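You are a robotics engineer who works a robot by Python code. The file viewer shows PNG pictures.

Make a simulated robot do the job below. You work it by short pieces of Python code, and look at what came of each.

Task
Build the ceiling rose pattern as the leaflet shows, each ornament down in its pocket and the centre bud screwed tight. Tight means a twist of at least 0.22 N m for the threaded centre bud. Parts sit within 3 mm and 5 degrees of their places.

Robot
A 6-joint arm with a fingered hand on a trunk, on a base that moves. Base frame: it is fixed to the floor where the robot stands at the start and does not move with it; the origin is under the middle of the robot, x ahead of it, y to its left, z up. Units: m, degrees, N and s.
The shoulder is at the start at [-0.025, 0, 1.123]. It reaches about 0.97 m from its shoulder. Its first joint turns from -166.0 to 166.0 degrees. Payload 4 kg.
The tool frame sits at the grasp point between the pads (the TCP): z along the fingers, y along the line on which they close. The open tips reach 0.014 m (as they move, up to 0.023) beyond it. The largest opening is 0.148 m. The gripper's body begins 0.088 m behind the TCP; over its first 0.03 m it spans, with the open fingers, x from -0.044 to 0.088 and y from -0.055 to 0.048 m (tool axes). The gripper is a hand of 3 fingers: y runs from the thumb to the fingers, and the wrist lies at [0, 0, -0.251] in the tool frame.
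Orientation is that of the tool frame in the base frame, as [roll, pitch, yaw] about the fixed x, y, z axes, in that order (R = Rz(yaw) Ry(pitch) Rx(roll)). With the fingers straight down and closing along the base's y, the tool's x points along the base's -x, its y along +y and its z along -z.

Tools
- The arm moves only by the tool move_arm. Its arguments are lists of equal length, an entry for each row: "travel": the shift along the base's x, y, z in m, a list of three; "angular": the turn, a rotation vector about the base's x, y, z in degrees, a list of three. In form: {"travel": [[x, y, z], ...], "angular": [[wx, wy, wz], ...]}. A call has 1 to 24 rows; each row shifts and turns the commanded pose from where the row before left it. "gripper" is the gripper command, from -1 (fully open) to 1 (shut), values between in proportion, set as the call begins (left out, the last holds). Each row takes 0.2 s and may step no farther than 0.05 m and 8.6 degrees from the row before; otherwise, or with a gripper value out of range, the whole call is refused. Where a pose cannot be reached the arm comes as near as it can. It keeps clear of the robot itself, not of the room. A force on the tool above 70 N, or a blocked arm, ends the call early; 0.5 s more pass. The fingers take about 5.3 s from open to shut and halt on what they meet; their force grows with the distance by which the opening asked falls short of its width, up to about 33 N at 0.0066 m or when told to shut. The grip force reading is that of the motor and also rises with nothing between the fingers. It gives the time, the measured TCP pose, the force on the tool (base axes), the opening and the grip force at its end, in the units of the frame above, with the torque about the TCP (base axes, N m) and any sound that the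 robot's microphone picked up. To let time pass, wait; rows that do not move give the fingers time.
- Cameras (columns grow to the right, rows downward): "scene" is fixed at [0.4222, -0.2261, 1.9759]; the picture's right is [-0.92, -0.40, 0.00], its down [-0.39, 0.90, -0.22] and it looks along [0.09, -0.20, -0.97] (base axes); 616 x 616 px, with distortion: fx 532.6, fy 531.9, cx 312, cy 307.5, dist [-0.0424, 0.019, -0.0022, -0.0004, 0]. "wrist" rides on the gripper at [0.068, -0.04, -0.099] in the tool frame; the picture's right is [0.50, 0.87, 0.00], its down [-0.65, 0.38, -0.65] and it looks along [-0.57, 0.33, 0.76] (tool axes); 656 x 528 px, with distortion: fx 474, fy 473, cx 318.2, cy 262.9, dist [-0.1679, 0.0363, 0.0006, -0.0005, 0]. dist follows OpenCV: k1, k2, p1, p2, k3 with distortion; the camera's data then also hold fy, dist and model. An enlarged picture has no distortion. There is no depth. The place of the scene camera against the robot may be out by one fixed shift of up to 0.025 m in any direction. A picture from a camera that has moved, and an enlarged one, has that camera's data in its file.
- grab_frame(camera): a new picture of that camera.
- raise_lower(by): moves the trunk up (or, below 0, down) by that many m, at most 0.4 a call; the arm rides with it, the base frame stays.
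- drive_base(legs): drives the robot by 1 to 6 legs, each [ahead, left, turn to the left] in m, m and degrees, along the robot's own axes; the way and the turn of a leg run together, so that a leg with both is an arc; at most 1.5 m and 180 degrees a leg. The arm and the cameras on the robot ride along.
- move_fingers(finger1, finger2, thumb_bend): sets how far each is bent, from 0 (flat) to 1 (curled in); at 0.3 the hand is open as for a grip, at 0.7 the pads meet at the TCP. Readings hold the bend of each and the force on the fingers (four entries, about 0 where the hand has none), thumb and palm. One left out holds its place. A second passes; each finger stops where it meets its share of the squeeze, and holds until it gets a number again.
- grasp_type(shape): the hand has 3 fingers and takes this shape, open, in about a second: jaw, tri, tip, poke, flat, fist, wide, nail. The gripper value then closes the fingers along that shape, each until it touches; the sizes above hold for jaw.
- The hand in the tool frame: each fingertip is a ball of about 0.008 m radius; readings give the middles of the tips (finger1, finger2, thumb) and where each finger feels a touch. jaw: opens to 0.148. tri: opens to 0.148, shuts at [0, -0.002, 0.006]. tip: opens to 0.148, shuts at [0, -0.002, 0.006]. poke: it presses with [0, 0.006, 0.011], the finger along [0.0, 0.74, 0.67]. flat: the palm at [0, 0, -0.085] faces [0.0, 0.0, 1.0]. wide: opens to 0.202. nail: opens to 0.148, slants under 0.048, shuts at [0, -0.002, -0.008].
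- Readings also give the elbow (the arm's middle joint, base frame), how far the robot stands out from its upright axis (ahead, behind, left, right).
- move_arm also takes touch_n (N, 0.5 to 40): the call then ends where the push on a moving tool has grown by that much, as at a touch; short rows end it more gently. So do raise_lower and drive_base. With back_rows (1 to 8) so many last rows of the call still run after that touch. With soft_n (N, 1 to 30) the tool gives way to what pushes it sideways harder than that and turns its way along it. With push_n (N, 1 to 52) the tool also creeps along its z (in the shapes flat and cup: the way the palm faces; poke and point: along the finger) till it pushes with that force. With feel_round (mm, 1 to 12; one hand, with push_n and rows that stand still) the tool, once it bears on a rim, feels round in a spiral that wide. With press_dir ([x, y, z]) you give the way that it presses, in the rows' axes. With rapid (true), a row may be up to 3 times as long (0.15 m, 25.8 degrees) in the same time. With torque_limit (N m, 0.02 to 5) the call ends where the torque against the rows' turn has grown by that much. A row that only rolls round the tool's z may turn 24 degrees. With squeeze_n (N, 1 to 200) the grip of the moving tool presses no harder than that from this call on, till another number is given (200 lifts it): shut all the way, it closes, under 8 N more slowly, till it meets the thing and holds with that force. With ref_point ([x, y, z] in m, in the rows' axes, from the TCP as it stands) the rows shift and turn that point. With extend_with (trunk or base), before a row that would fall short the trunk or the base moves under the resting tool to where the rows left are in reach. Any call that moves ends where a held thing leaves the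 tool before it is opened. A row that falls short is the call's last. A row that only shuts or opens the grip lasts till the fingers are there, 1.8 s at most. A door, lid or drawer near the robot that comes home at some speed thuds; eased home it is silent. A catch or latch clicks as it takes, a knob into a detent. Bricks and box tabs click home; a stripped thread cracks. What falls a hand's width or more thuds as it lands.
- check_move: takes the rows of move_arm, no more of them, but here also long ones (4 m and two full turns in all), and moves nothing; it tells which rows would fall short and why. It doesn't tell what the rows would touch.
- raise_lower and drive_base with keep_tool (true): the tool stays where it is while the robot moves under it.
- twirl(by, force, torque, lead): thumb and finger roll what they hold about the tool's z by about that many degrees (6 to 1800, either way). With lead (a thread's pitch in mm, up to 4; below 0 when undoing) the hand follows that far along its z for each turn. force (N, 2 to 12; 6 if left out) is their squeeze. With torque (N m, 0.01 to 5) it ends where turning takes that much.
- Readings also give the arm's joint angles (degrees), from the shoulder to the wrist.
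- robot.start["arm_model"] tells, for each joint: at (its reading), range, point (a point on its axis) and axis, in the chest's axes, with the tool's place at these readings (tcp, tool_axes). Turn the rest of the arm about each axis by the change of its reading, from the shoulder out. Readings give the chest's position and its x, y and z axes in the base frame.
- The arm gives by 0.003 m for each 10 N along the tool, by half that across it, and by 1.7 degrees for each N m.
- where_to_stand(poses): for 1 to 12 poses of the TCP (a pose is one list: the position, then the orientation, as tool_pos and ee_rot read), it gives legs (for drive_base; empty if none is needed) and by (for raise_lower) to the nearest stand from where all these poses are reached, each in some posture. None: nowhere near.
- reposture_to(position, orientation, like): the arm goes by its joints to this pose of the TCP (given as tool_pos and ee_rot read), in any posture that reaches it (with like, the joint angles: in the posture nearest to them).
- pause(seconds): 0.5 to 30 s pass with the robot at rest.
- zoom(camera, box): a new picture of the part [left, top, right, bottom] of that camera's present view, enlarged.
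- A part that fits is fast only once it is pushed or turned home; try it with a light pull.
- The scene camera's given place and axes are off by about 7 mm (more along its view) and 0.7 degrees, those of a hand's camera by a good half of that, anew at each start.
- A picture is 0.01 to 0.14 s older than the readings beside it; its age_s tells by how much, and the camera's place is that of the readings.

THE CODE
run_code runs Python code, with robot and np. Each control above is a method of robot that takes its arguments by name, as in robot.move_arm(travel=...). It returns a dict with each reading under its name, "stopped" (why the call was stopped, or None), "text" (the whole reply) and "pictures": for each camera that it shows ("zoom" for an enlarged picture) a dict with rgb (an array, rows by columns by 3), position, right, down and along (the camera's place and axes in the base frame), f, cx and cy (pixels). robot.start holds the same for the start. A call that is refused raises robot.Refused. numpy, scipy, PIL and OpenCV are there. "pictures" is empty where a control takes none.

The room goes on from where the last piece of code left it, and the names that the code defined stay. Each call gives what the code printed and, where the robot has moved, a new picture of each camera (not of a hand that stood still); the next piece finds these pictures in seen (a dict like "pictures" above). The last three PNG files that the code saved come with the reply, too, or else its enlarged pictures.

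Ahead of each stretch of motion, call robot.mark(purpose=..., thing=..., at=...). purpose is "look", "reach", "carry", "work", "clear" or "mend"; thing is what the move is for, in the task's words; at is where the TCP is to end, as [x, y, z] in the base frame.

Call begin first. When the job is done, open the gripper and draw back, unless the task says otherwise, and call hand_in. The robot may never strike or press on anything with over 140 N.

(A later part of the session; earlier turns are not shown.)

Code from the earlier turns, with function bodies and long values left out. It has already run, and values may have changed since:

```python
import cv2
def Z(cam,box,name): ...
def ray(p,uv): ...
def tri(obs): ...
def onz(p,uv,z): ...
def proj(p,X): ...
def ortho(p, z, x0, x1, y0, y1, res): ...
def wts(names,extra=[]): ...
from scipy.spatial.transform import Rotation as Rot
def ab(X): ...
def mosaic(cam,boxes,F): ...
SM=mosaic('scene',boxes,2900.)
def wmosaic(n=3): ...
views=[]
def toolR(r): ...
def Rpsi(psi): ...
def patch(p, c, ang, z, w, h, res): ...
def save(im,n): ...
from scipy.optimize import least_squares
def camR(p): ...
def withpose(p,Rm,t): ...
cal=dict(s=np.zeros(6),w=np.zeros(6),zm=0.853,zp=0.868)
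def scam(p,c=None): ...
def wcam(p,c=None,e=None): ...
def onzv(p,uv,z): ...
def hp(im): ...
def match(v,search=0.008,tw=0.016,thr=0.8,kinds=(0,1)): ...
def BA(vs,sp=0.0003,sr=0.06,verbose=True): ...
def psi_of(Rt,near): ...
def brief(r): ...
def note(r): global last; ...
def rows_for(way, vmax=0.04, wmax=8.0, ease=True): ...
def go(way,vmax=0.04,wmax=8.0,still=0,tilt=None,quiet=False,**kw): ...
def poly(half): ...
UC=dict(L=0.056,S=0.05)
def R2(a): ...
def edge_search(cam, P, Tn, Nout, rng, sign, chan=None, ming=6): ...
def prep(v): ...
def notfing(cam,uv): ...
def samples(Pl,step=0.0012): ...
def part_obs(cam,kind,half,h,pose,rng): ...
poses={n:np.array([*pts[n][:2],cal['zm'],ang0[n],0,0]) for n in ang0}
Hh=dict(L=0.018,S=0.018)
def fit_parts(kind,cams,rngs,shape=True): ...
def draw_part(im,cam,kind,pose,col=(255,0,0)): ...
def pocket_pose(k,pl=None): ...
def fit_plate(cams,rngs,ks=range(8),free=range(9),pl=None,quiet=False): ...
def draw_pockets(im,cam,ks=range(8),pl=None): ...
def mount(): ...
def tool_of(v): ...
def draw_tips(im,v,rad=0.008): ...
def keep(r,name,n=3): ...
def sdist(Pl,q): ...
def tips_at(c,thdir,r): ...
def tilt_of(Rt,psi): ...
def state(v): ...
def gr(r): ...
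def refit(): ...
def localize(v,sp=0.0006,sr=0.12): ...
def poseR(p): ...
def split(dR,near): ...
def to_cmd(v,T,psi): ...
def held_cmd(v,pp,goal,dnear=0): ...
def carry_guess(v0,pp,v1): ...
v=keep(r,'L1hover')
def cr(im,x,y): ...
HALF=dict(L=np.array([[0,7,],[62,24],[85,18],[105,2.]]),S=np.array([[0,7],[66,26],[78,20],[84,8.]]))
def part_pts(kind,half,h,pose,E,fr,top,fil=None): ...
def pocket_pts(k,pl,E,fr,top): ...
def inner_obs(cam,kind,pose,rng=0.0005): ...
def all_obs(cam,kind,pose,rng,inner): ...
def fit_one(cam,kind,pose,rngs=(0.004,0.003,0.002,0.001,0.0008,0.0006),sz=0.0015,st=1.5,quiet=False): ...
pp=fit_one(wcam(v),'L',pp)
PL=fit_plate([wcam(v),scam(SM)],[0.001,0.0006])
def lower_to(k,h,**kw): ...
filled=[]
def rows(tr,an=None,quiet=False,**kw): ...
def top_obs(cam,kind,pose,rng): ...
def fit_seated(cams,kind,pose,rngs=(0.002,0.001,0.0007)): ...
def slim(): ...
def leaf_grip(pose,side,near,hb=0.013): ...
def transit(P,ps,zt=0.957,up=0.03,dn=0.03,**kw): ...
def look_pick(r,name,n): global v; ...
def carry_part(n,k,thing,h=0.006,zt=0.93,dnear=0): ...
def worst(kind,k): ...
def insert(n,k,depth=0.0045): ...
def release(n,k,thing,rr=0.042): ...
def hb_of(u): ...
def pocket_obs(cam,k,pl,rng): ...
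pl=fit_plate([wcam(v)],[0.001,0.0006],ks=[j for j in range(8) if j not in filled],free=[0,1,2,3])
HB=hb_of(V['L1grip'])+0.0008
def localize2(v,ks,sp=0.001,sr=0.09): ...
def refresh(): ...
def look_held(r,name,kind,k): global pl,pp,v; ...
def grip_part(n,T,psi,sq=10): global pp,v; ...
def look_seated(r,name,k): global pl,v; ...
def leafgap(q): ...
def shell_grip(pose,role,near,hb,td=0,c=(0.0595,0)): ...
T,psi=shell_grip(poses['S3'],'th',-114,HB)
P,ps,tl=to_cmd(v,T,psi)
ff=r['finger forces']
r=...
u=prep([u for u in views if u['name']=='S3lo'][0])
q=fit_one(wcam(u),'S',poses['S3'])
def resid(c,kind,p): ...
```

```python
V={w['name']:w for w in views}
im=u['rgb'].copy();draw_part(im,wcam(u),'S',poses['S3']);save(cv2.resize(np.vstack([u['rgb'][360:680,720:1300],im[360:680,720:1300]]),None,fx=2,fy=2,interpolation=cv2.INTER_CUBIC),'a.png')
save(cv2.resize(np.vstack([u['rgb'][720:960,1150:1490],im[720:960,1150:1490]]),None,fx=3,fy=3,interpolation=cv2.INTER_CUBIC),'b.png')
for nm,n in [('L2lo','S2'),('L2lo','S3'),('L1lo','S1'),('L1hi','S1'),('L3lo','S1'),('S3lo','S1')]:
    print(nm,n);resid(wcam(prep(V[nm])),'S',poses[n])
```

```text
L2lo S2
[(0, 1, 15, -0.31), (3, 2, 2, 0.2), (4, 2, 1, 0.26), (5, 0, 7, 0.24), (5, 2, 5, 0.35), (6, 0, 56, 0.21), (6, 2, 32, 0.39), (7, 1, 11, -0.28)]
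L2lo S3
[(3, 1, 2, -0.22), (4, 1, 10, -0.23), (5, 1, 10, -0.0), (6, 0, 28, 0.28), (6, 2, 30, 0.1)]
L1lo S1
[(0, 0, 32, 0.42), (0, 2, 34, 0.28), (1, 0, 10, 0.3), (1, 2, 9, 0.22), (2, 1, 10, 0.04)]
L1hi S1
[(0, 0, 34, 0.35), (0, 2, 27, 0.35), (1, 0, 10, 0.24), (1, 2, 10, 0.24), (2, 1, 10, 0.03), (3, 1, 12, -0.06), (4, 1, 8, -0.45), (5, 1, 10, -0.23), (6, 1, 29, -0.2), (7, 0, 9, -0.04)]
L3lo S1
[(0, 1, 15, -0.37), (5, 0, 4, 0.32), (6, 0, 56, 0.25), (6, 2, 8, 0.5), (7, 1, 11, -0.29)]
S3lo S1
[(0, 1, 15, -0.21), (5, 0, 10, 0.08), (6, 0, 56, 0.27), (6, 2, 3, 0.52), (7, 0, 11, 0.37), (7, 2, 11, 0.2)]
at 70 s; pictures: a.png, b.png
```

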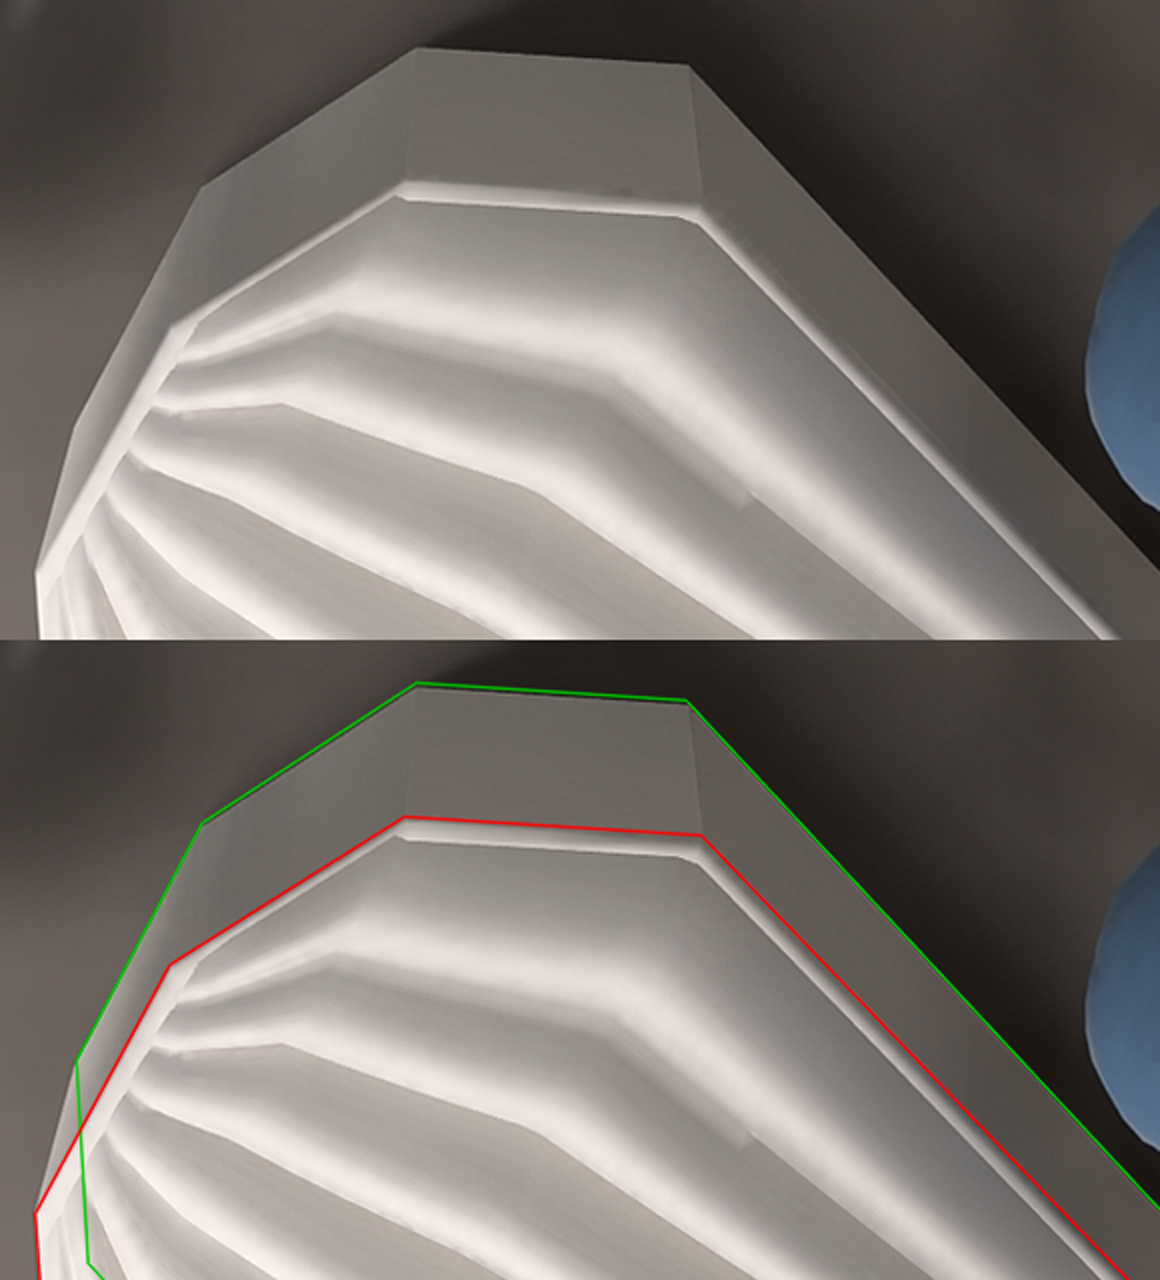

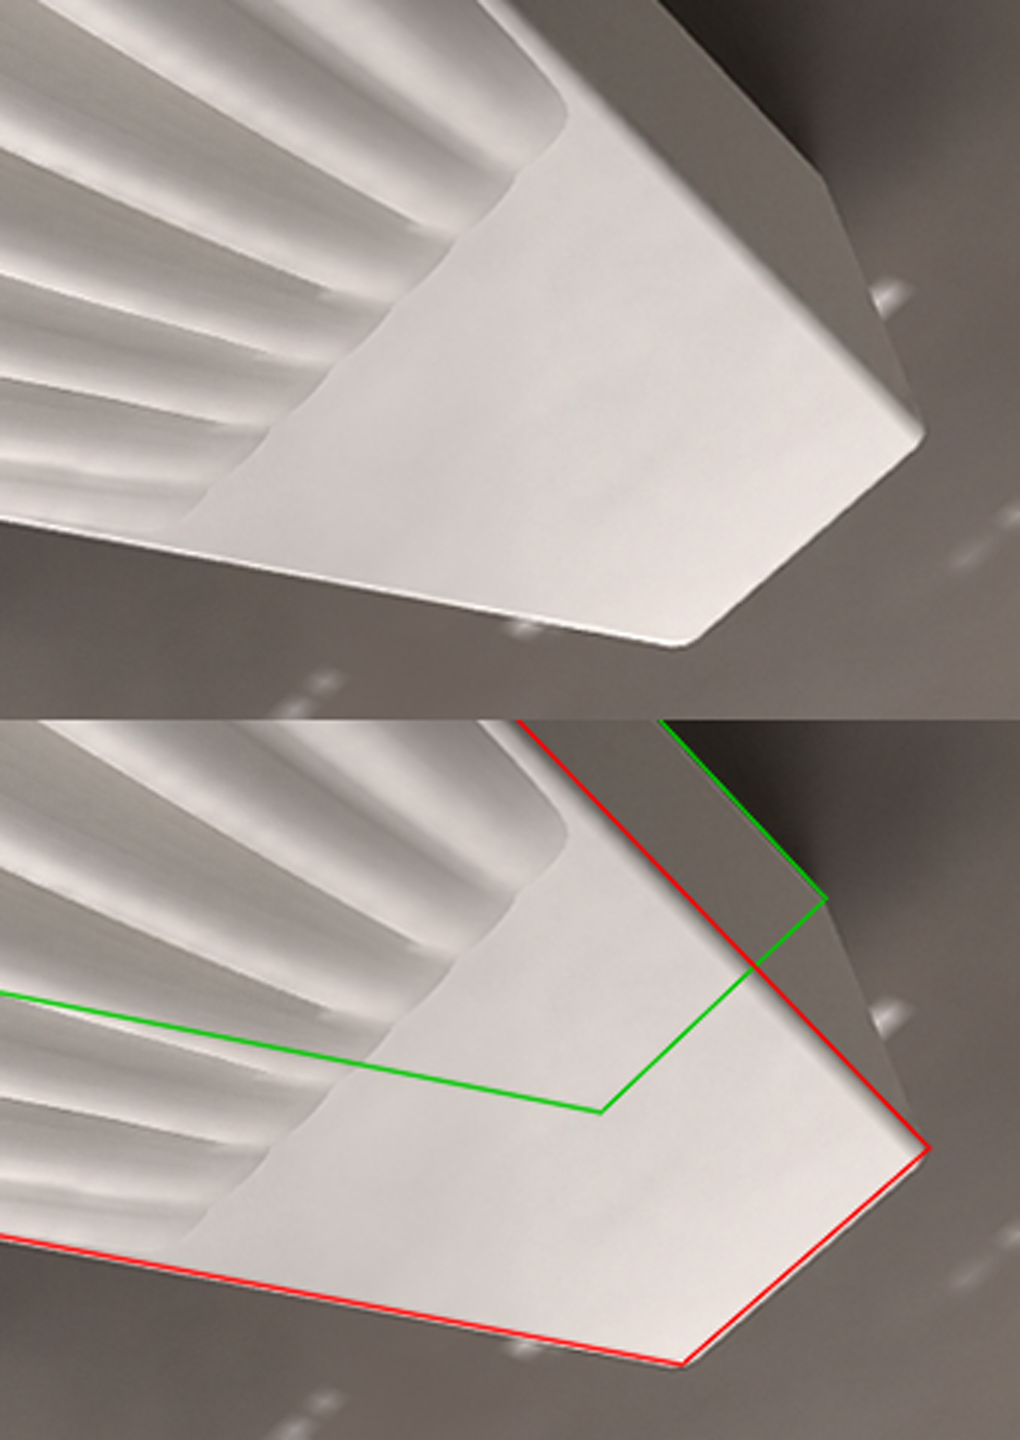

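```python
FIL=np.array([0.0002,0.0155,0.0001]);Hh['L']=Hh['S']=0.0156
def part_pts(kind,half,h,pose,E,fr,top,fil=None):
    fil=FIL if fil is None else list(fil)+[0]
    Pl=poly(half)-[UC[kind],0];A=Pl[E];B=Pl[(E+1)%len(Pl)];q=A+(B-A)*fr[:,None];t=(B-A)/np.linalg.norm(B-A,axis=1,keepdims=True)
    Rm=Rot.from_rotvec([pose[4],pose[5],0])*Rot.from_euler('z',pose[3],degrees=True)
    z0=np.zeros(len(E));n=np.c_[t[:,1],-t[:,0],z0]
    return Rm.apply(np.c_[q,np.where(top==2,fil[1],top*h)]-n*(fil[0]*(top==1)+fil[2]*(top==2))[:,None])+pose[:3],Rm.apply(np.c_[t,z0]),Rm.apply(n)
ps0={n:poses[n].copy() for n in('S1','S2','S3')}
for n,p in dict(L1=[0.4325,-0.634,155.7],L2=[0.3492,-0.5028,155.7],L3=[0.5546,-0.4585,36.1],L4=[0.4819,-0.3627,88]).items():
    ps0[n]=fit_one(scam(SM),'L',np.array([p[0],p[1],cal['zm'],p[2],0,0]),rngs=(0.003,0.002,0.0012),sz=1e-6,st=1e-4,quiet=True)
pairs=[('L2lo','S2'),('L2lo','S3'),('L1lo','S1'),('L1hi','S1'),('L3lo','S1'),('S3lo','S1'),('S3lo','S3'),('S3lo','S2'),('L1lo','L1'),('L1hi','L1'),('L2lo','L2'),('L3lo','L3'),('L4lo','L4'),('L4lo','L3')]
names=list(ps0);z0=0.0002
for rng in(0.001,0.0006):
    obs=[]
    for nm,n in pairs:
        c=wcam(prep(V[nm]));p=ps0[n].copy();p[2]=cal['zm']+z0;obs.append((names.index(n),c,all_obs(c,n[0],p,rng,True)))
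    def f(x):
        R=[]
        for k,c,(E,fr,top,uv,n,ppm) in obs:
            kind=names[k][0];p=np.array([x[3*k],x[3*k+1],cal['zm']+x[-5],x[3*k+2],0,0])
            R.append(((proj(c,part_pts(kind,HALF[kind],x[-4],p,E,fr,top,x[-3:])[0])-uv)*n).sum(1)/ppm*1e3)
        return np.concatenate(R)
    o=least_squares(f,np.r_[np.concatenate([ps0[n][[0,1,3]] for n in names]),z0,Hh['L'],FIL],loss='cauchy',f_scale=0.1,x_scale='jac')
    for k,n in enumerate(names): ps0[n][[0,1,3]]=o.x[3*k:3*k+3];ps0[n][2]=cal['zm']+o.x[-5]
    z0=o.x[-5];Hh['L']=Hh['S']=o.x[-4];FIL=o.x[-3:].copy();print(o.x[-5:]*1e3,np.median(np.abs(o.fun)))
def fit_one(cam,kind,pose,rngs=(0.004,0.003,0.002,0.001,0.0008,0.0006),sz=0.0015,st=1.5,quiet=False,wi=0.35):
    p0=pose.copy();p=pose.copy()
    for rng in rngs:
        E,fr,top,uv,n,ppm=all_obs(cam,kind,p,rng,rng<0.001);s=max(0.05,rng*250 if rng>0.0007 else 0);w=np.where(top==2,wi,1)
        def f(x):
            d=((proj(cam,part_pts(kind,HALF[kind],Hh[kind],x,E,fr,top)[0])-uv)*n).sum(1)/ppm*1e3/s*w
            return np.r_[np.sign(d)*np.sqrt(np.log1p(d*d))*0.5,(x[2]-p0[2])/sz,(x[4:]-p0[4:])/np.radians(st)]
        o=least_squares(f,p,x_scale=[.001,.001,.001,1,.01,.01]);p=o.x
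    if not quiet: print('part',len(E),'med %.3f'%(np.median(np.abs(o.fun[:-3]))*2*s),p[:4],'tilt',np.degrees(p[4:]))
    return p
for nm,n in [('S3lo','S3'),('L1lo','L1'),('L2lo','L2'),('L3lo','L3'),('L4lo','L4')]:
    q=fit_one(wcam(V[nm]),n[0],ps0[n],rngs=(0.001,0.0008,0.0006));print('   ',nm,(q-ps0[n])[:3]*1e3,(q-ps0[n])[3])
u=prep(V['S3grip']);pg=fit_one(wcam(u),'S',ps0['S3']+[0.0003,0.002,0.0003,0,0,0],rngs=(0.001,0.0008,0.0006));g_=carry_guess(u,pg,v);print(g_[:4],np.degrees(g_[4:]))
pp=fit_one(wcam(v),'S',g_,rngs=(0.002,0.001,0.0008,0.0006));resid(wcam(v),'S',pp)
```

```text
[ 0.4394 15.2472  0.1085 15.4456  0.01  ] 0.03841977859048827
[ 0.4381 15.2482  0.1087 15.4416  0.013 ] 0.038594600343406824
part 251 med 0.018 [  0.3896  -0.4276   0.8539 155.6792] tilt [ 0.6402 -0.1548]
    S3lo [0.0369 0.0977 0.0624] -0.06285732075653527
part 226 med 0.016 [  0.4329  -0.6336   0.8536 155.6251] tilt [ 0.1614 -0.1614]
    L1lo [ 0.1122  0.055  -0.184 ] -0.006837052501282415
part 244 med 0.013 [  0.3491  -0.5027   0.8538 155.7713] tilt [-0.1425 -0.0957]
    L2lo [-0.0165 -0.001  -0.0439] 0.0366511712217914
part 235 med 0.012 [ 0.5545 -0.4585  0.8538 36.0332] tilt [0.0834 0.0929]
    L3lo [-0.0214  0.0035 -0.0184] -0.02763682652783217
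part 235 med 0.013 [ 0.482  -0.3627  0.8538 88.0521] tilt [-0.021  -0.1666]
    L4lo [0.0205 0.0043 0.0232] 0.008972279818550533
part 198 med 0.017 [  0.39    -0.4254   0.8542 155.1738] tilt [ 0.3123 -0.0192]
[  0.5487  -0.1897   0.8768 200.5275] [-0.0542 -0.0105]
part 195 med 0.019 [  0.5488  -0.1897   0.8768 200.2524] tilt [0.0767 0.4798]
[(0, 0, 33, -0.0), (0, 2, 45, 0.09), (1, 0, 10, -0.01), (1, 2, 5, 0.09), (2, 0, 10, 0.01), (2, 2, 10, -0.31), (3, 0, 4, -0.0), (3, 2, 1, -0.04), (4, 1, 10, -0.0), (5, 1, 10, 0.01), (6, 1, 40, -0.01), (7, 1, 11, -0.01)]
at 70 s; pictures: none, as the robot has not moved
```

```python
def look_held(r,name,kind,k):
    global v,pp,pl
    v0=v;v=keep(r,name);n=match(v,0.005);ks=[j for j in range(8) if j not in filled]
    if n>=4: localize(v,0.001,0.1)
    localize2(v,ks);state(v);g_=carry_guess(v0,pp,v)
    pp=fit_one(wcam(v),kind,g_) if g_[2]>PL[3]-0.001 else fit_seated([wcam(v)],kind,g_)
    pl=PL.copy();g=pocket_pose(k,pl)[1]
    print(n,'matches; OFF mm',(pp[:2]-g[:2])*1e3,'above plate %.2f'%((pp[2]-pl[3])*1e3),'yaw %.2f'%((pp[3]-g[3]+180)%360-180),'tilt',np.degrees(pp[4:]))
    im=v['rgb'].copy();draw_pockets(im,wcam(v),ks=ks,pl=pl);draw_part(im,wcam(v),kind,pp);save(cv2.resize(im[60:1400,350:1650],None,fx=.6,fy=.6,interpolation=cv2.INTER_AREA),'a.png')
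r=insert('S3',5,depth=0.0035)
```

```text
step [-2.2417 -0.8272 -4.8133] 0.4687517649722963 [-0.0727 -0.4804]
e [0.2063 0.1276 0.0302] [ 0.071  -0.1001 -0.0262]
e2 [0.154  0.1302 0.044 ] [ 0.0779 -0.1166 -0.018 ] edges 279 med 0.009 speckle med 0.035
tool [ 0.5384 -0.1949  0.8876] psi -68.60 tilt [-0.4819 -0.7961] minus cmd [ 2.7987 -0.366   1.1935] -0.34 minus read [ 1.014  -0.3586  0.1967]
part 190 med 0.023 [  0.5467  -0.1906   0.8719 200.7369] tilt [-0.2179 -0.2445]
39 matches; OFF mm [ 0.067  -0.0752] above plate 1.48 yaw 0.02 tilt [-0.2179 -0.2445]
worst 0.11 low 1.30
stop: stopped in row 6: the force on the tool changed by as much as was asked; the commanded pose now lies on the row's line, as far along as the tool got | t 73.0 pos [0.5381, -0.1944, 0.8836] rot [179.6, 0.7, 111.4] F [0.4, 0.2, 0.3] T [0.0, 0.01, 0.04] w 0.0459 gf 9.8 ff [9.5, 9.2, 0.1, 0.0, 7.9, 0.0] 
 tips [[0.0259, 0.0153, 0.005], [-0.0255, 0.0137, 0.0059], [0.0001, -0.0293, 0.005]] bend [0.58, 0.59, 0.57] J [-25.0, 24.6, 0.0, 120.4, -8.1, 27.4, -14.4]
   touch [[0.0206, 0.0133, 0.006], [-0.0199, 0.0135, 0.0064], [0.0003, -0.0245, 0.0058]]
   joints allow a turn about the tool's z of [180.0, -160.0]
   stopped in row 6 the force on the tool changed by as much as was asked; the commanded pose now lies on the row's line, as far along as the tool got
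e [0.2364 0.3649 1.3514] [ 0.0248 -0.0729  0.0162]
e2 [0.2305 0.3379 1.3276] [ 0.0272 -0.0927  0.0192] edges 214 med 0.009 speckle med 0.029
tool [ 0.538  -0.1942  0.8839] psi -68.59 tilt [-0.4337 -0.7881] minus cmd [-0.0938  0.1933  0.3391] 0.01 minus read [-0.0938  0.1933  0.3391]
seated: n 140 med 0.035 off mm [ 0.415  -0.4948 -0.4674] yaw 0.02 tilt [-0.15   -0.7773]
31 matches; OFF mm [0.0625 0.0922] above plate -2.67 yaw 0.04 tilt [-0.15   -0.7773]
at 73 s; pictures: scene, wrist, a.png
```

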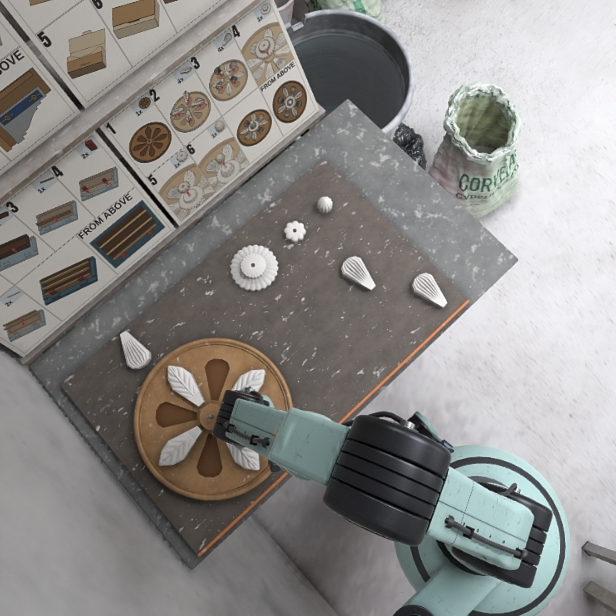

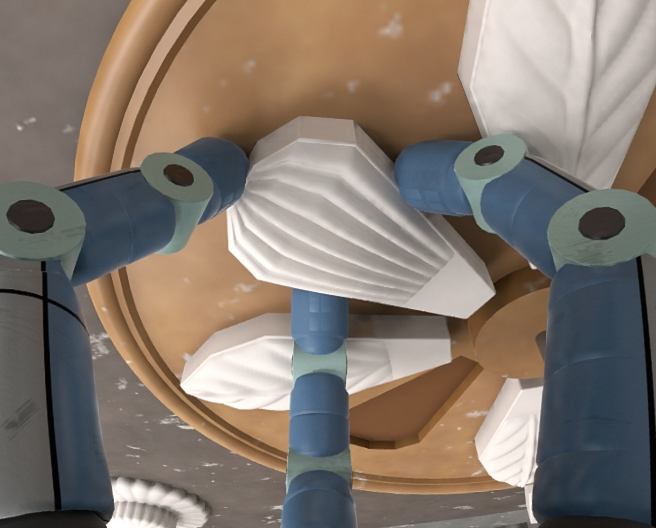

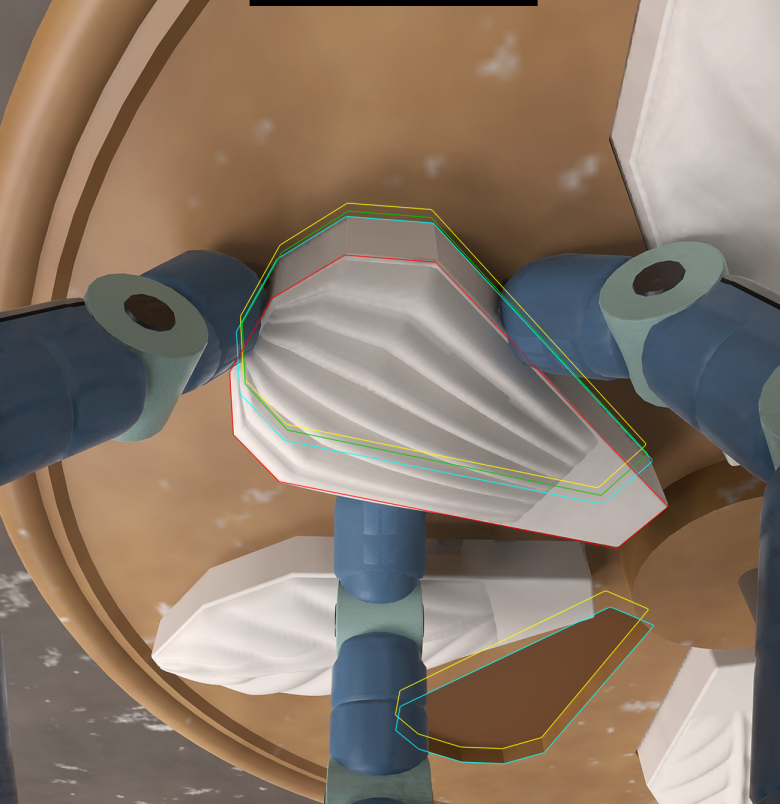

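```python
ok=release('S3',5,'shell ornament 1',rr=0.036);print(ok)
if ok:
    T,psi=shell_grip(poses['S2'],'f2',-54,HB+0.0005);P,ps,tl=to_cmd(v,T,psi);print(T,psi,P,ps,tl)
    robot.mark(purpose='reach',thing='shell ornament 2',at=T.tolist())
    r=transit(P+[0.001,0,0.002],ps,zt=0.925,up=0.025,tilt=tl,still=1,gripper=gr(0.039));look_pick(r,'S2lo','S2');print(T,psi)
```

```text
stop: None | t 74.8 pos [0.5358, -0.1936, 0.8864] rot [179.3, 0.8, 111.4] F [-0.2, 1.0, -0.4] T [0.02, -0.01, 0.02] w 0.0548 gf 0.1 ff [0.0, 0.1, 0.1, 0.0, 0.1, 0.0] 
 tips [[0.0298, 0.0179, 0.0047], [-0.0296, 0.0173, 0.0061], [-0.0005, -0.0346, 0.0061]] bend [0.55, 0.56, 0.55] J [-25.0, 24.2, 0.0, 120.6, -8.1, 27.6, -14.4]
   joints allow a turn about the tool's z of [180.0, -150.0]
e [0.4464 1.0218 0.4992] [-0.0206  0.0038  0.0198]
e2 [0.4388 1.0087 0.5009] [-0.0143 -0.0083  0.0216] edges 219 med 0.011 speckle med 0.023
tool [ 0.5371 -0.1946  0.8864] psi -68.59 tilt [-0.4729 -0.8222] minus cmd [-1.0201 -0.1823  0.252 ] 0.01 minus read [ 1.2799 -0.9823 -0.048 ]
seated: n 171 med 0.038 off mm [ 0.6891 -0.7945 -0.9175] yaw 0.16 tilt [-0.8107 -0.8321]
True
[ 0.3284 -0.5867  0.8712] -54.24532433352137 [ 0.3294 -0.5865  0.871 ] -54.25451862047096 [ 0.2544  0.9137 -0.    ]
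stop: None | t 79.2 pos [0.327, -0.5873, 0.8713] rot [-179.9, -0.1, 126.0] F [0.1, -0.3, 0.1] T [-0.05, -0.01, 0.05] w 0.063 gf 0.0 ff [0.0, 0.0, 0.0, 0.0, 0.0, 0.0] 
 tips [[0.0333, 0.0202, 0.0058], [-0.0345, 0.0187, 0.0062], [-0.0001, -0.039, 0.0061]] bend [0.54, 0.53, 0.53] J [36.4, 29.5, 0.0, 114.9, 9.0, 29.7, -104.9]
   joints allow a turn about the tool's z of [270.0, -60.0]
e [-0.4096  0.5191  0.4769] [ 0.0289 -0.0333 -0.0226]
13
tool [ 0.3282 -0.5866  0.8717] psi -54.04 tilt [-0.0566  0.1094] minus cmd [-2.1711 -0.1182 -1.2499] 0.21 minus read [1.2279 0.6845 0.4225]
[ 0.3284 -0.5867  0.8712] -54.24532433352137
at 79 s; pictures: scene, wrist, a.png
```

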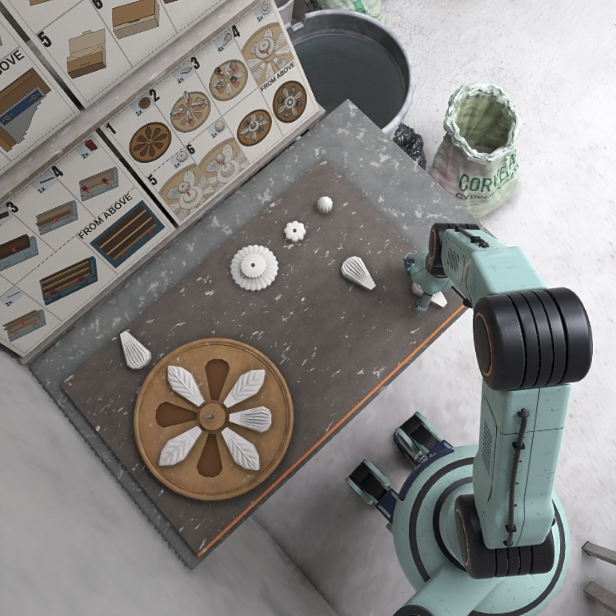

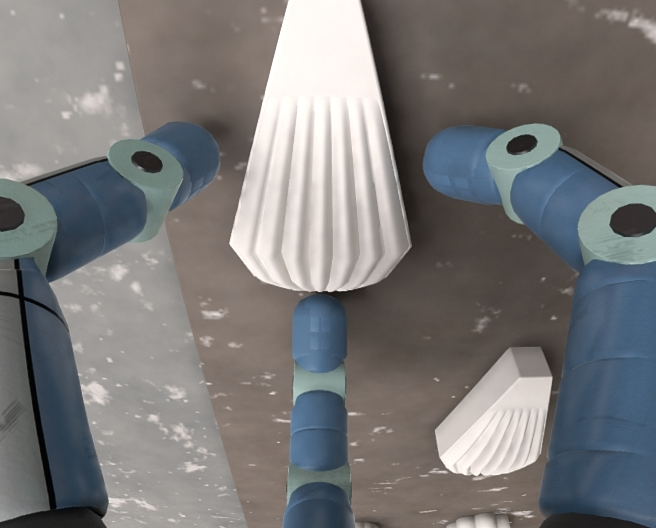

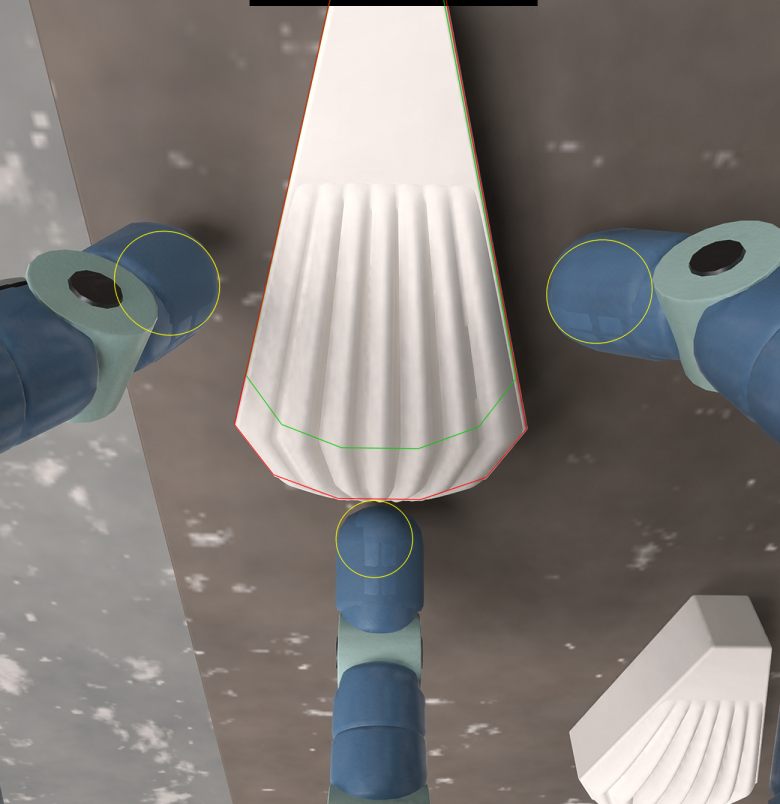

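```python
def make_ref(cam,kind,pose):
    E,fr=samples(poly(HALF[kind]),0.0007);P,Tn,N=part_pts(kind,HALF[kind],Hh[kind],pose,E,fr,np.ones(len(E)))
    uv,n,ok,ppm=edge_search(cam,P,Tn,N,0.0012,-1,'r',ming=10);ok&=E!=7
    X=onzv(cam,uv,pose[2]+np.where(np.isin(E,[2,3,4]),0.0175,Hh[kind]));Ri=poseR(pose).inv()
    print(np.bincount(E[ok]));return Ri.apply(X[ok]-pose[:3]),Ri.apply(Tn[ok]),Ri.apply(N[ok])
def fit_ref(cam,pose,ref,rngs=(0.003,0.002,0.001,0.0006,0.0005)):
    p0=pose.copy();p=pose.copy();X,Tn,N=ref
    for rng in rngs:
        Rm=poseR(p);uv,n,ok,ppm=edge_search(cam,Rm.apply(X)+p[:3],Rm.apply(Tn),Rm.apply(N),rng,-1,'r',ming=5);s=max(0.04,rng*250 if rng>0.0007 else 0)
        ok&=notfing(cam,uv)
        def f(x):
            d=(((proj(cam,poseR(x).apply(X)+x[:3])-uv)*n).sum(1)/ppm*1e3/s)[ok]
            return np.r_[np.sign(d)*np.sqrt(np.log1p(d*d))*0.5,(x[2]-p0[2])/0.001,(x[4:]-p0[4:])/np.radians(1)]
        o=least_squares(f,p,x_scale=[.001,.001,.001,1,.01,.01]);p=o.x
    sd=np.sqrt(np.diag(np.linalg.inv(o.jac.T@o.jac)))
    print('ref fit',ok.sum(),'med %.3f'%(np.median(np.abs(o.fun[:-3]))*2*s),p[:4],'tilt',np.degrees(p[4:]),'sd',sd[:3]*1e3,sd[3],np.degrees(sd[4:]));return p
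print(poses['S2'],ps0['S2'])
poses['S2'][2]=cal['zm']+z0;poses['S2']=fit_one(scam(SM),'S',poses['S2'],rngs=(0.002,0.0012),sz=1e-6,st=1e-4)
q=fit_one(wcam(v),'S',poses['S2'],rngs=(0.001,0.0006),sz=0.0001,st=0.05);resid(wcam(v),'S',q)
poses['S2']=q;REF=make_ref(wcam(v),'S',q)
fit_model=fit_one
def fit_one(cam,kind,pose,**kw):
    if REF is None: return fit_model(cam,kind,pose,**kw)
    cam=dict(cam);cam['r']=cam['g'];return fit_ref(cam,pose,REF)
r=grip_part('S2',T,psi)
ff=r['finger forces']
if min(ff[0],ff[1],ff[4])>2 and np.abs(np.degrees(pp[4:])).max()<3: r=carry_part('S2',7,'shell ornament 2',zt=0.93,dnear=-45)
```

```text
[  0.3197  -0.5828   0.8534 -24.2453  -0.       0.    ] [  0.3197  -0.5827   0.8538 -24.2888  -0.       0.    ]
part 154 med 0.012 [  0.3197  -0.5827   0.8538 -24.2464] tilt [-0.  0.]
part 163 med 0.011 [  0.3194  -0.5825   0.854  -24.2551] tilt [-0.0169 -0.0221]
[(0, 1, 55, -0.0), (1, 1, 10, -0.0), (2, 1, 8, -0.49), (3, 1, 12, -0.18), (4, 1, 9, -0.51), (5, 1, 10, 0.01), (6, 1, 56, -0.01)]
[95 17 17 20 17 17 96]
stop: None | t 80.7 pos [0.3282, -0.5861, 0.8697] rot [-179.9, 0.0, 125.9] F [-0.3, -0.4, 0.1] T [-0.01, 0.0, -0.06] w 0.0451 gf 10.0 ff [7.6, 8.2, 0.0, 0.0, 7.9, 0.0] 
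 tips [[0.0256, 0.0147, 0.0046], [-0.0249, 0.0139, 0.005], [-0.0002, -0.0301, 0.0064]] bend [0.58, 0.59, 0.58] J [36.4, 29.7, 0.0, 114.9, 9.0, 29.5, -104.9]
   mean force [0.18, 0.0, 0.16]
   touch [[0.0214, 0.0109, 0.0047], [-0.0196, 0.0118, 0.0047], [0.0009, -0.0234, 0.0057]]
   joints allow a turn about the tool's z of [270.0, -70.0]
e [0.6124 0.2188 1.472 ] [-0.0489 -0.0651  0.0344]
tool [ 0.3283 -0.5868  0.8706] psi -54.07 tilt [-0.0548  0.1183] minus cmd [-2.2092 -0.1934 -1.843 ] 0.39 minus read [ 0.1408 -0.6549  0.9312]
ref fit 209 med 0.005 [  0.3183  -0.5815   0.8544 -24.2016] tilt [ 0.426  -0.1547] sd [0.0566 0.0279 0.1113] 0.019286106732837423 [0.132 0.258]
moved [-1.1347  1.0191  0.3535] 0.053508233197771204 hb 0.000621013924439695
[ 0.6608 -0.25    0.8946] -99.534219250696 [-0.1913  0.4109 -0.    ]
stop: None | t 85.0 pos [0.659, -0.2502, 0.8937] rot [-179.5, 0.2, 80.5] F [-0.3, 0.0, -0.5] T [0.03, -0.03, -0.01] w 0.0444 gf 10.3 ff [7.9, 8.9, 0.0, 0.1, 8.8, 0.1] 
 tips [[0.0256, 0.0147, 0.0046], [-0.0244, 0.014, 0.0053], [-0.0002, -0.0301, 0.0064]] bend [0.58, 0.59, 0.58] J [-19.1, 36.7, 0.0, 92.0, -3.8, 44.7, 6.2]
   mean force [0.04, 0.25, -0.72]
   touch [[0.0218, 0.0112, 0.0052], [-0.0201, 0.0123, 0.0053], [0.0007, -0.0244, 0.0054]]
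   joints allow a turn about the tool's z of [160.0, -170.0]
e [ 0.7615  0.2806 -1.3788] [ 0.0347 -0.0911 -0.0083]
e2 [ 0.7625  0.281  -1.3789] [ 0.0345 -0.0908 -0.0086] edges 0 med 0.006 speckle med 0.029
tool [ 0.6599 -0.2502  0.8938] psi -99.58 tilt [-0.135   0.5525] minus cmd [-0.8971 -0.2453 -0.801 ] -0.04 minus read [ 0.8689 -0.019   0.0895]
ref fit 207 med 0.009 [  0.6564  -0.2392   0.8775 -69.5098] tilt [-0.0442 -0.2146] sd [0.0261 0.0637 0.1257] 0.02637649462399638 [0.3113 0.1246]
68 matches; OFF mm [1.3239 0.2126] above plate 7.07 yaw -0.23 tilt [-0.0442 -0.2146]
at 85 s; pictures: scene, wrist, b.png, a.png
```

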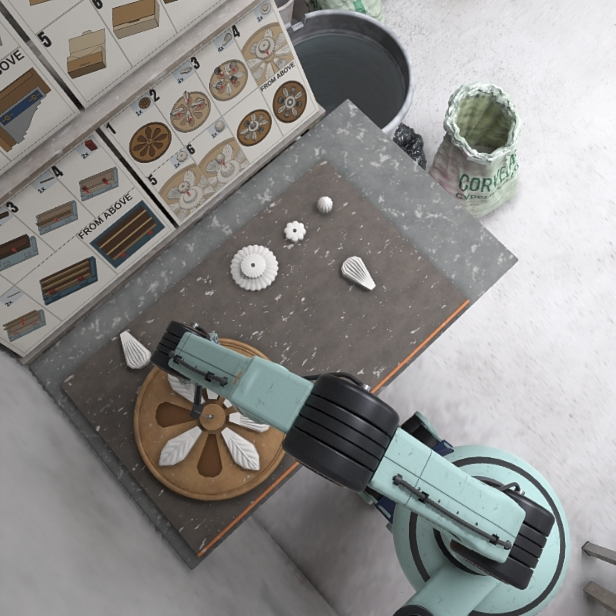

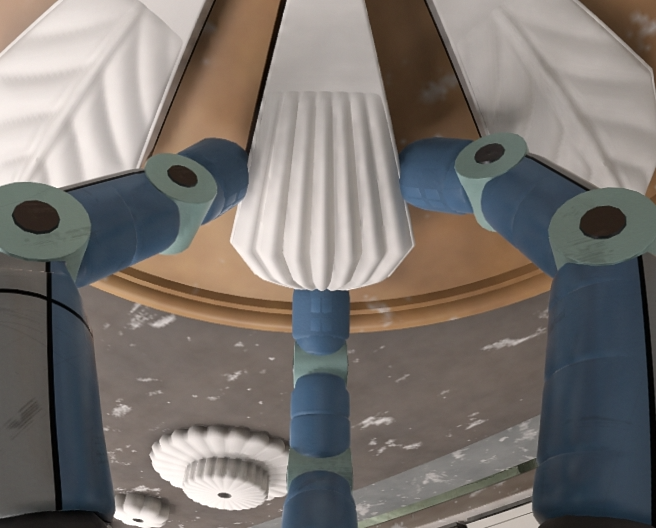

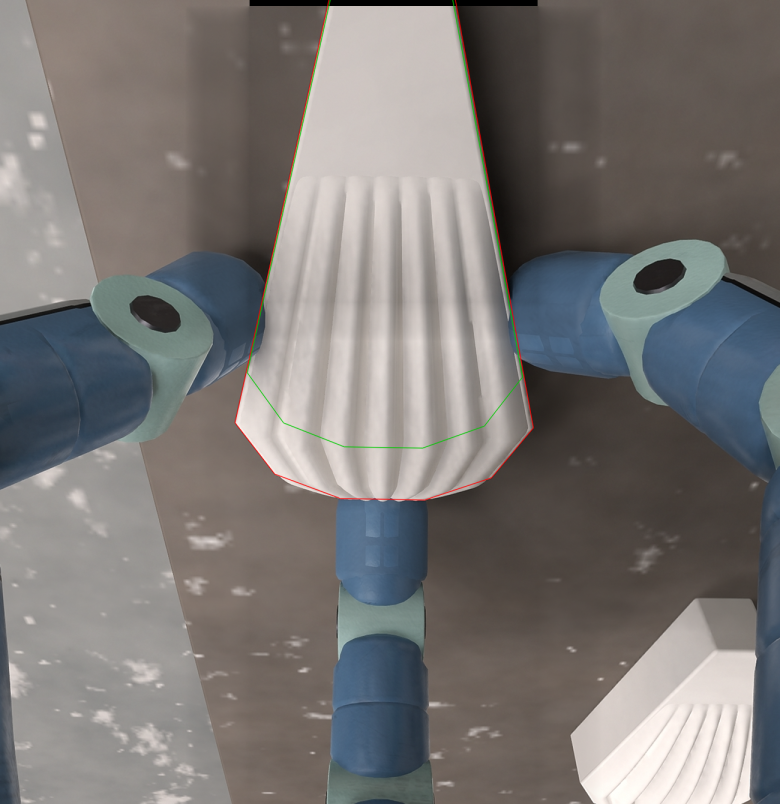

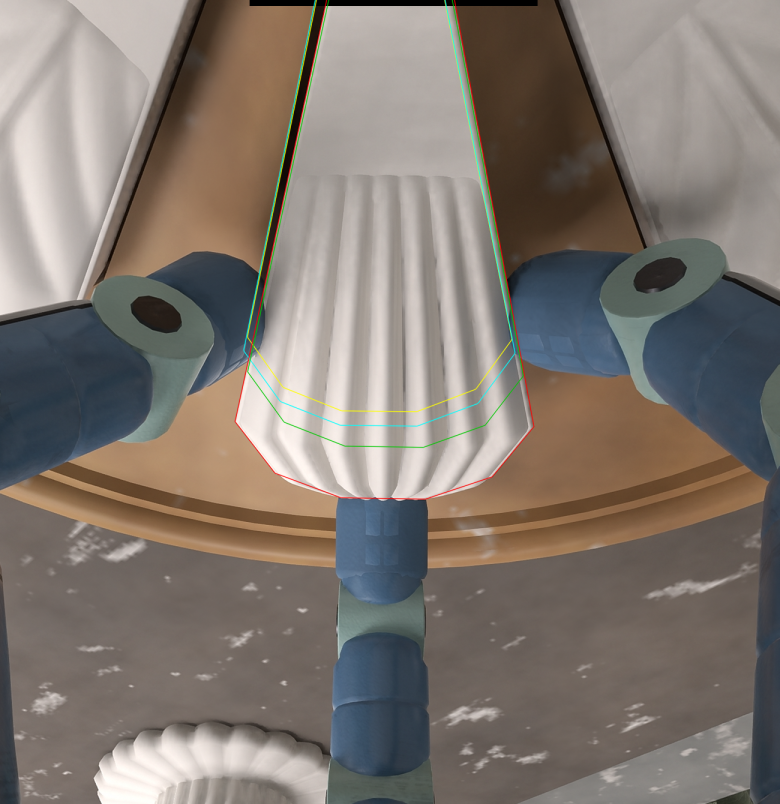

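```python
pocket_obs0=pocket_obs
def gap_obs(cam,k,pl,rng):
    kind='LS'[k%2];E,fr=samples(poly(HALF[kind]));top=np.ones(len(E));P,Tn,N=pocket_pts(k,pl,E,fr,top)
    d=cam['position']-P;d/=np.linalg.norm(d,axis=1,keepdims=True);c=(N*d).sum(1)
    uv,n,ok,ppm=edge_search(cam,P,Tn,N,rng,1,'r',ming=3);H,Wd=cam['g'].shape
    def px(q): return cam['rgb'][np.round(q[:,1]).astype(int).clip(0,H-1),np.round(q[:,0]).astype(int).clip(0,Wd-1)].astype(float)
    a=px(uv+4*n);b=px(uv-2*n);ok&=(a[:,2]<0.75*a[:,0])&(b[:,0]<0.6*a[:,0])&notfing(cam,uv)&(c>0)
    return E[ok],fr[ok],top[ok],uv[ok],n[ok],ppm[ok]
def pocket_obs(cam,k,pl,rng): return (gap_obs if k in filled and cam['f']<2000 else pocket_obs0)(cam,k,pl,rng)
localize2_=localize2
def localize2(v,ks,**kw): return localize2_(v,range(8),**kw)
localize2(v,None);pp=fit_one(wcam(v),'S',pp);g=pocket_pose(7)[1];print((pp-g)[:3]*1e3,(pp[3]-g[3])%360-360)
fit_seated0=fit_seated
def fit_seated(cams,kind,pose,**kw):
    if REF is None: return fit_seated0(cams,kind,pose,**kw)
    p=fit_one(cams[0],kind,pose);print('off',(p-pose)[:3]*1e3,p[3]-pose[3]);return p
if np.linalg.norm((pp-g)[:2]*1e3-[1.32,0.21])<0.6: r=insert('S2',7,depth=0.004)
```

```text
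e2 [ 0.7553  0.3329 -1.3207] [ 0.0425 -0.0857 -0.0123] edges 83 med 0.011 speckle med 0.031
ref fit 207 med 0.009 [  0.6564  -0.2391   0.8776 -69.5137] tilt [-0.0552 -0.2167] sd [0.0261 0.0635 0.1254] 0.02644256811182773 [0.3107 0.1248]
[ 1.3175  0.263  12.1289] -0.2348092914610902
step [-1.2108 -0.2639 -5.5492] 0.2348092914610902 [0.0543 0.2169]
e [-0.1525 -0.1776  0.7603] [-0.0558 -0.0703  0.035 ]
e2 [-0.1563 -0.1514  0.7881] [-0.052  -0.0677  0.0331] edges 77 med 0.007 speckle med 0.025
tool [ 0.6587 -0.2506  0.8883] psi -99.07 tilt [-0.1112  0.5558] minus cmd [-0.8915 -0.3995 -0.7397] 0.23 minus read [ 0.5636 -0.0371  1.3016]
ref fit 195 med 0.009 [  0.6551  -0.2396   0.8721 -69.0357] tilt [ 0.0164 -0.2328] sd [0.0267 0.0656 0.1293] 0.02678971781283491 [0.3169 0.1297]
66 matches; OFF mm [ 0.0455 -0.2355] above plate 1.59 yaw 0.24 tilt [ 0.0164 -0.2328]
worst 0.27 low 1.51
stop: None | t 87.3 pos [0.657, -0.2497, 0.8843] rot [-179.4, 0.2, 80.9] F [0.0, -0.5, -0.4] T [0.03, -0.03, 0.0] w 0.0444 gf 9.9 ff [8.9, 8.9, 0.0, 0.1, 8.7, 0.0] 
 tips [[0.0256, 0.0147, 0.0046], [-0.0244, 0.014, 0.0053], [-0.0002, -0.0301, 0.0064]] bend [0.58, 0.59, 0.58] J [-19.0, 37.4, 0.0, 92.5, -3.9, 43.3, 5.8]
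   touch [[0.0228, 0.0122, 0.0063], [-0.0199, 0.0127, 0.005], [0.0003, -0.0241, 0.0062]]
   joints allow a turn about the tool's z of [160.0, -170.0]
e [-0.6089 -0.8339  1.5112] [-0.0219  0.0082 -0.0008]
e2 [-0.6661 -0.8052  1.5583] [-0.0118  0.0031  0.0121] edges 75 med 0.010 speckle med 0.031
tool [ 0.658  -0.2501  0.8839] psi -99.10 tilt [-0.1052  0.5195] minus cmd [-1.5242 -0.0165  0.4662] 0.35 minus read [ 0.9946 -0.3658 -0.3855]
ref fit 190 med 0.009 [  0.6545  -0.239    0.8676 -69.1364] tilt [-0.0092 -0.284 ] sd [0.027 0.066 0.13 ] 0.0261278745303035 [0.3199 0.1279]
off [0.0239 0.0106 0.0046] -0.0726202438859076
65 matches; OFF mm [-0.5416  0.3609] above plate -2.84 yaw 0.14 tilt [-0.0092 -0.284 ]
at 87 s; pictures: scene, wrist, a.png
```

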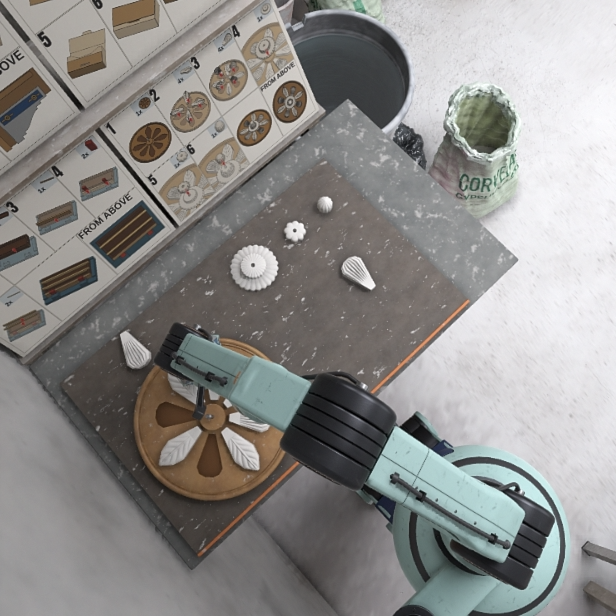

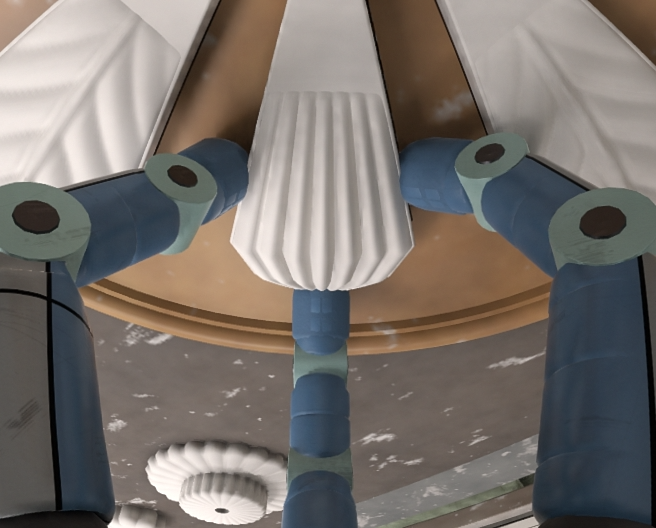

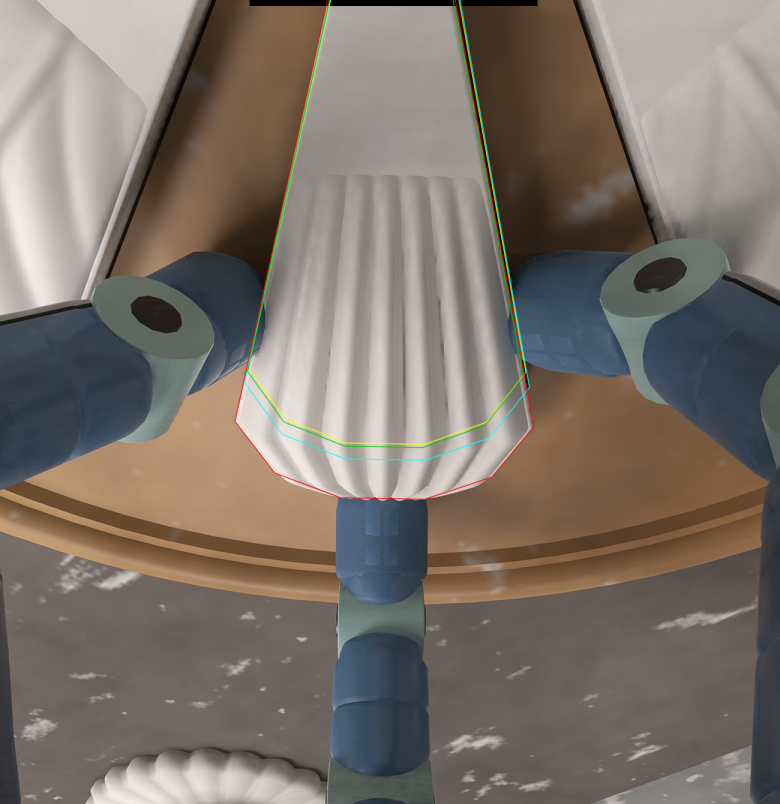

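```python
ok=release('S2',7,'shell ornament 2',rr=0.036);print(ok)
if ok:
    REF=None
    poses['S1']=ps0['S1'].copy()
    T,psi=shell_grip(poses['S1'],'f1',-174,HB+0.0003);P,ps,tl=to_cmd(v,T,psi);print(T,psi,P,ps,tl)
    robot.mark(purpose='reach',thing='shell ornament 3',at=T.tolist())
    r=transit(P+[0,0,0.002],ps,zt=0.93,up=0.025,tilt=tl,still=1,gripper=gr(0.039));look_pick(r,'S1lo','S1');print(T,psi)
    q=fit_one(wcam(v),'S',poses['S1'],rngs=(0.001,0.0008,0.0006));print((q-poses['S1'])[:3]*1e3)
```

```text
stop: None | t 89.2 pos [0.6585, -0.2498, 0.886] rot [-179.4, 0.2, 81.0] F [0.5, 0.6, -0.1] T [-0.01, 0.02, 0.01] w 0.0557 gf 0.1 ff [0.0, 0.1, 0.1, 0.0, 0.0, 0.0] 
 tips [[0.0315, 0.0184, 0.0065], [-0.0302, 0.0182, 0.0053], [-0.0003, -0.0347, 0.006]] bend [0.54, 0.56, 0.55] J [-18.9, 37.2, 0.0, 92.5, -3.8, 43.5, 5.7]
   joints allow a turn about the tool's z of [160.0, -170.0]
e [ 0.0315  0.1566 -0.1434] [0.0612 0.0365 0.078 ]
e2 [-0.0116  0.1805 -0.1045] [0.0692 0.0334 0.0872] edges 69 med 0.009 speckle med 0.024
tool [ 0.6577 -0.251   0.8857] psi -99.06 tilt [-0.0905  0.539 ] minus cmd [-1.7775 -0.9344 -0.2008] 0.39 minus read [-0.7588 -1.1836 -0.2526]
ref fit 236 med 0.013 [  0.6544  -0.2391   0.8659 290.7084] tilt [-0.5183 -0.0524] sd [0.0257 0.0619 0.1208] 0.02287177680748286 [0.2895 0.1122]
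off [-0.6642  0.2547  0.4757] -0.012750486914114845
True
[ 0.4819 -0.5625  0.8715] -174.332540586081 [ 0.4837 -0.5616  0.8717] -174.71890174332918 [-0.4983 -0.2246  0.    ]
stop: None | t 93.1 pos [0.479, -0.5621, 0.8749] rot [-179.6, -0.1, 5.4] F [0.1, 1.2, 0.7] T [0.0, -0.02, -0.01] w 0.0616 gf 0.0 ff [0.1, 0.0, 0.0, 0.0, 0.0, 0.0] 
 tips [[0.0339, 0.0191, 0.0053], [-0.0344, 0.0191, 0.0056], [-0.0006, -0.0386, 0.0062]] bend [0.53, 0.53, 0.53] J [20.6, 35.6, 0.0, 98.9, 4.7, 38.7, 35.6]
   joints allow a turn about the tool's z of [130.0, -200.0]
e [-1.2659 -0.2862  0.222 ] [-0.0274  0.0885  0.0387]
15
tool [ 0.4797 -0.5623  0.8737] psi -174.65 tilt [0.4405 0.0904] minus cmd [-3.9841 -0.7114  0.0154] 0.07 minus read [ 0.6977 -0.2228 -1.2214]
[ 0.4819 -0.5625  0.8715] -174.332540586081
part 251 med 0.017 [  0.4733  -0.5586   0.8538 -24.265 ] tilt [ 0.3045 -0.2283]
[0.0203 0.0485 0.0484]
at 93 s; pictures: scene, wrist, a.png
```

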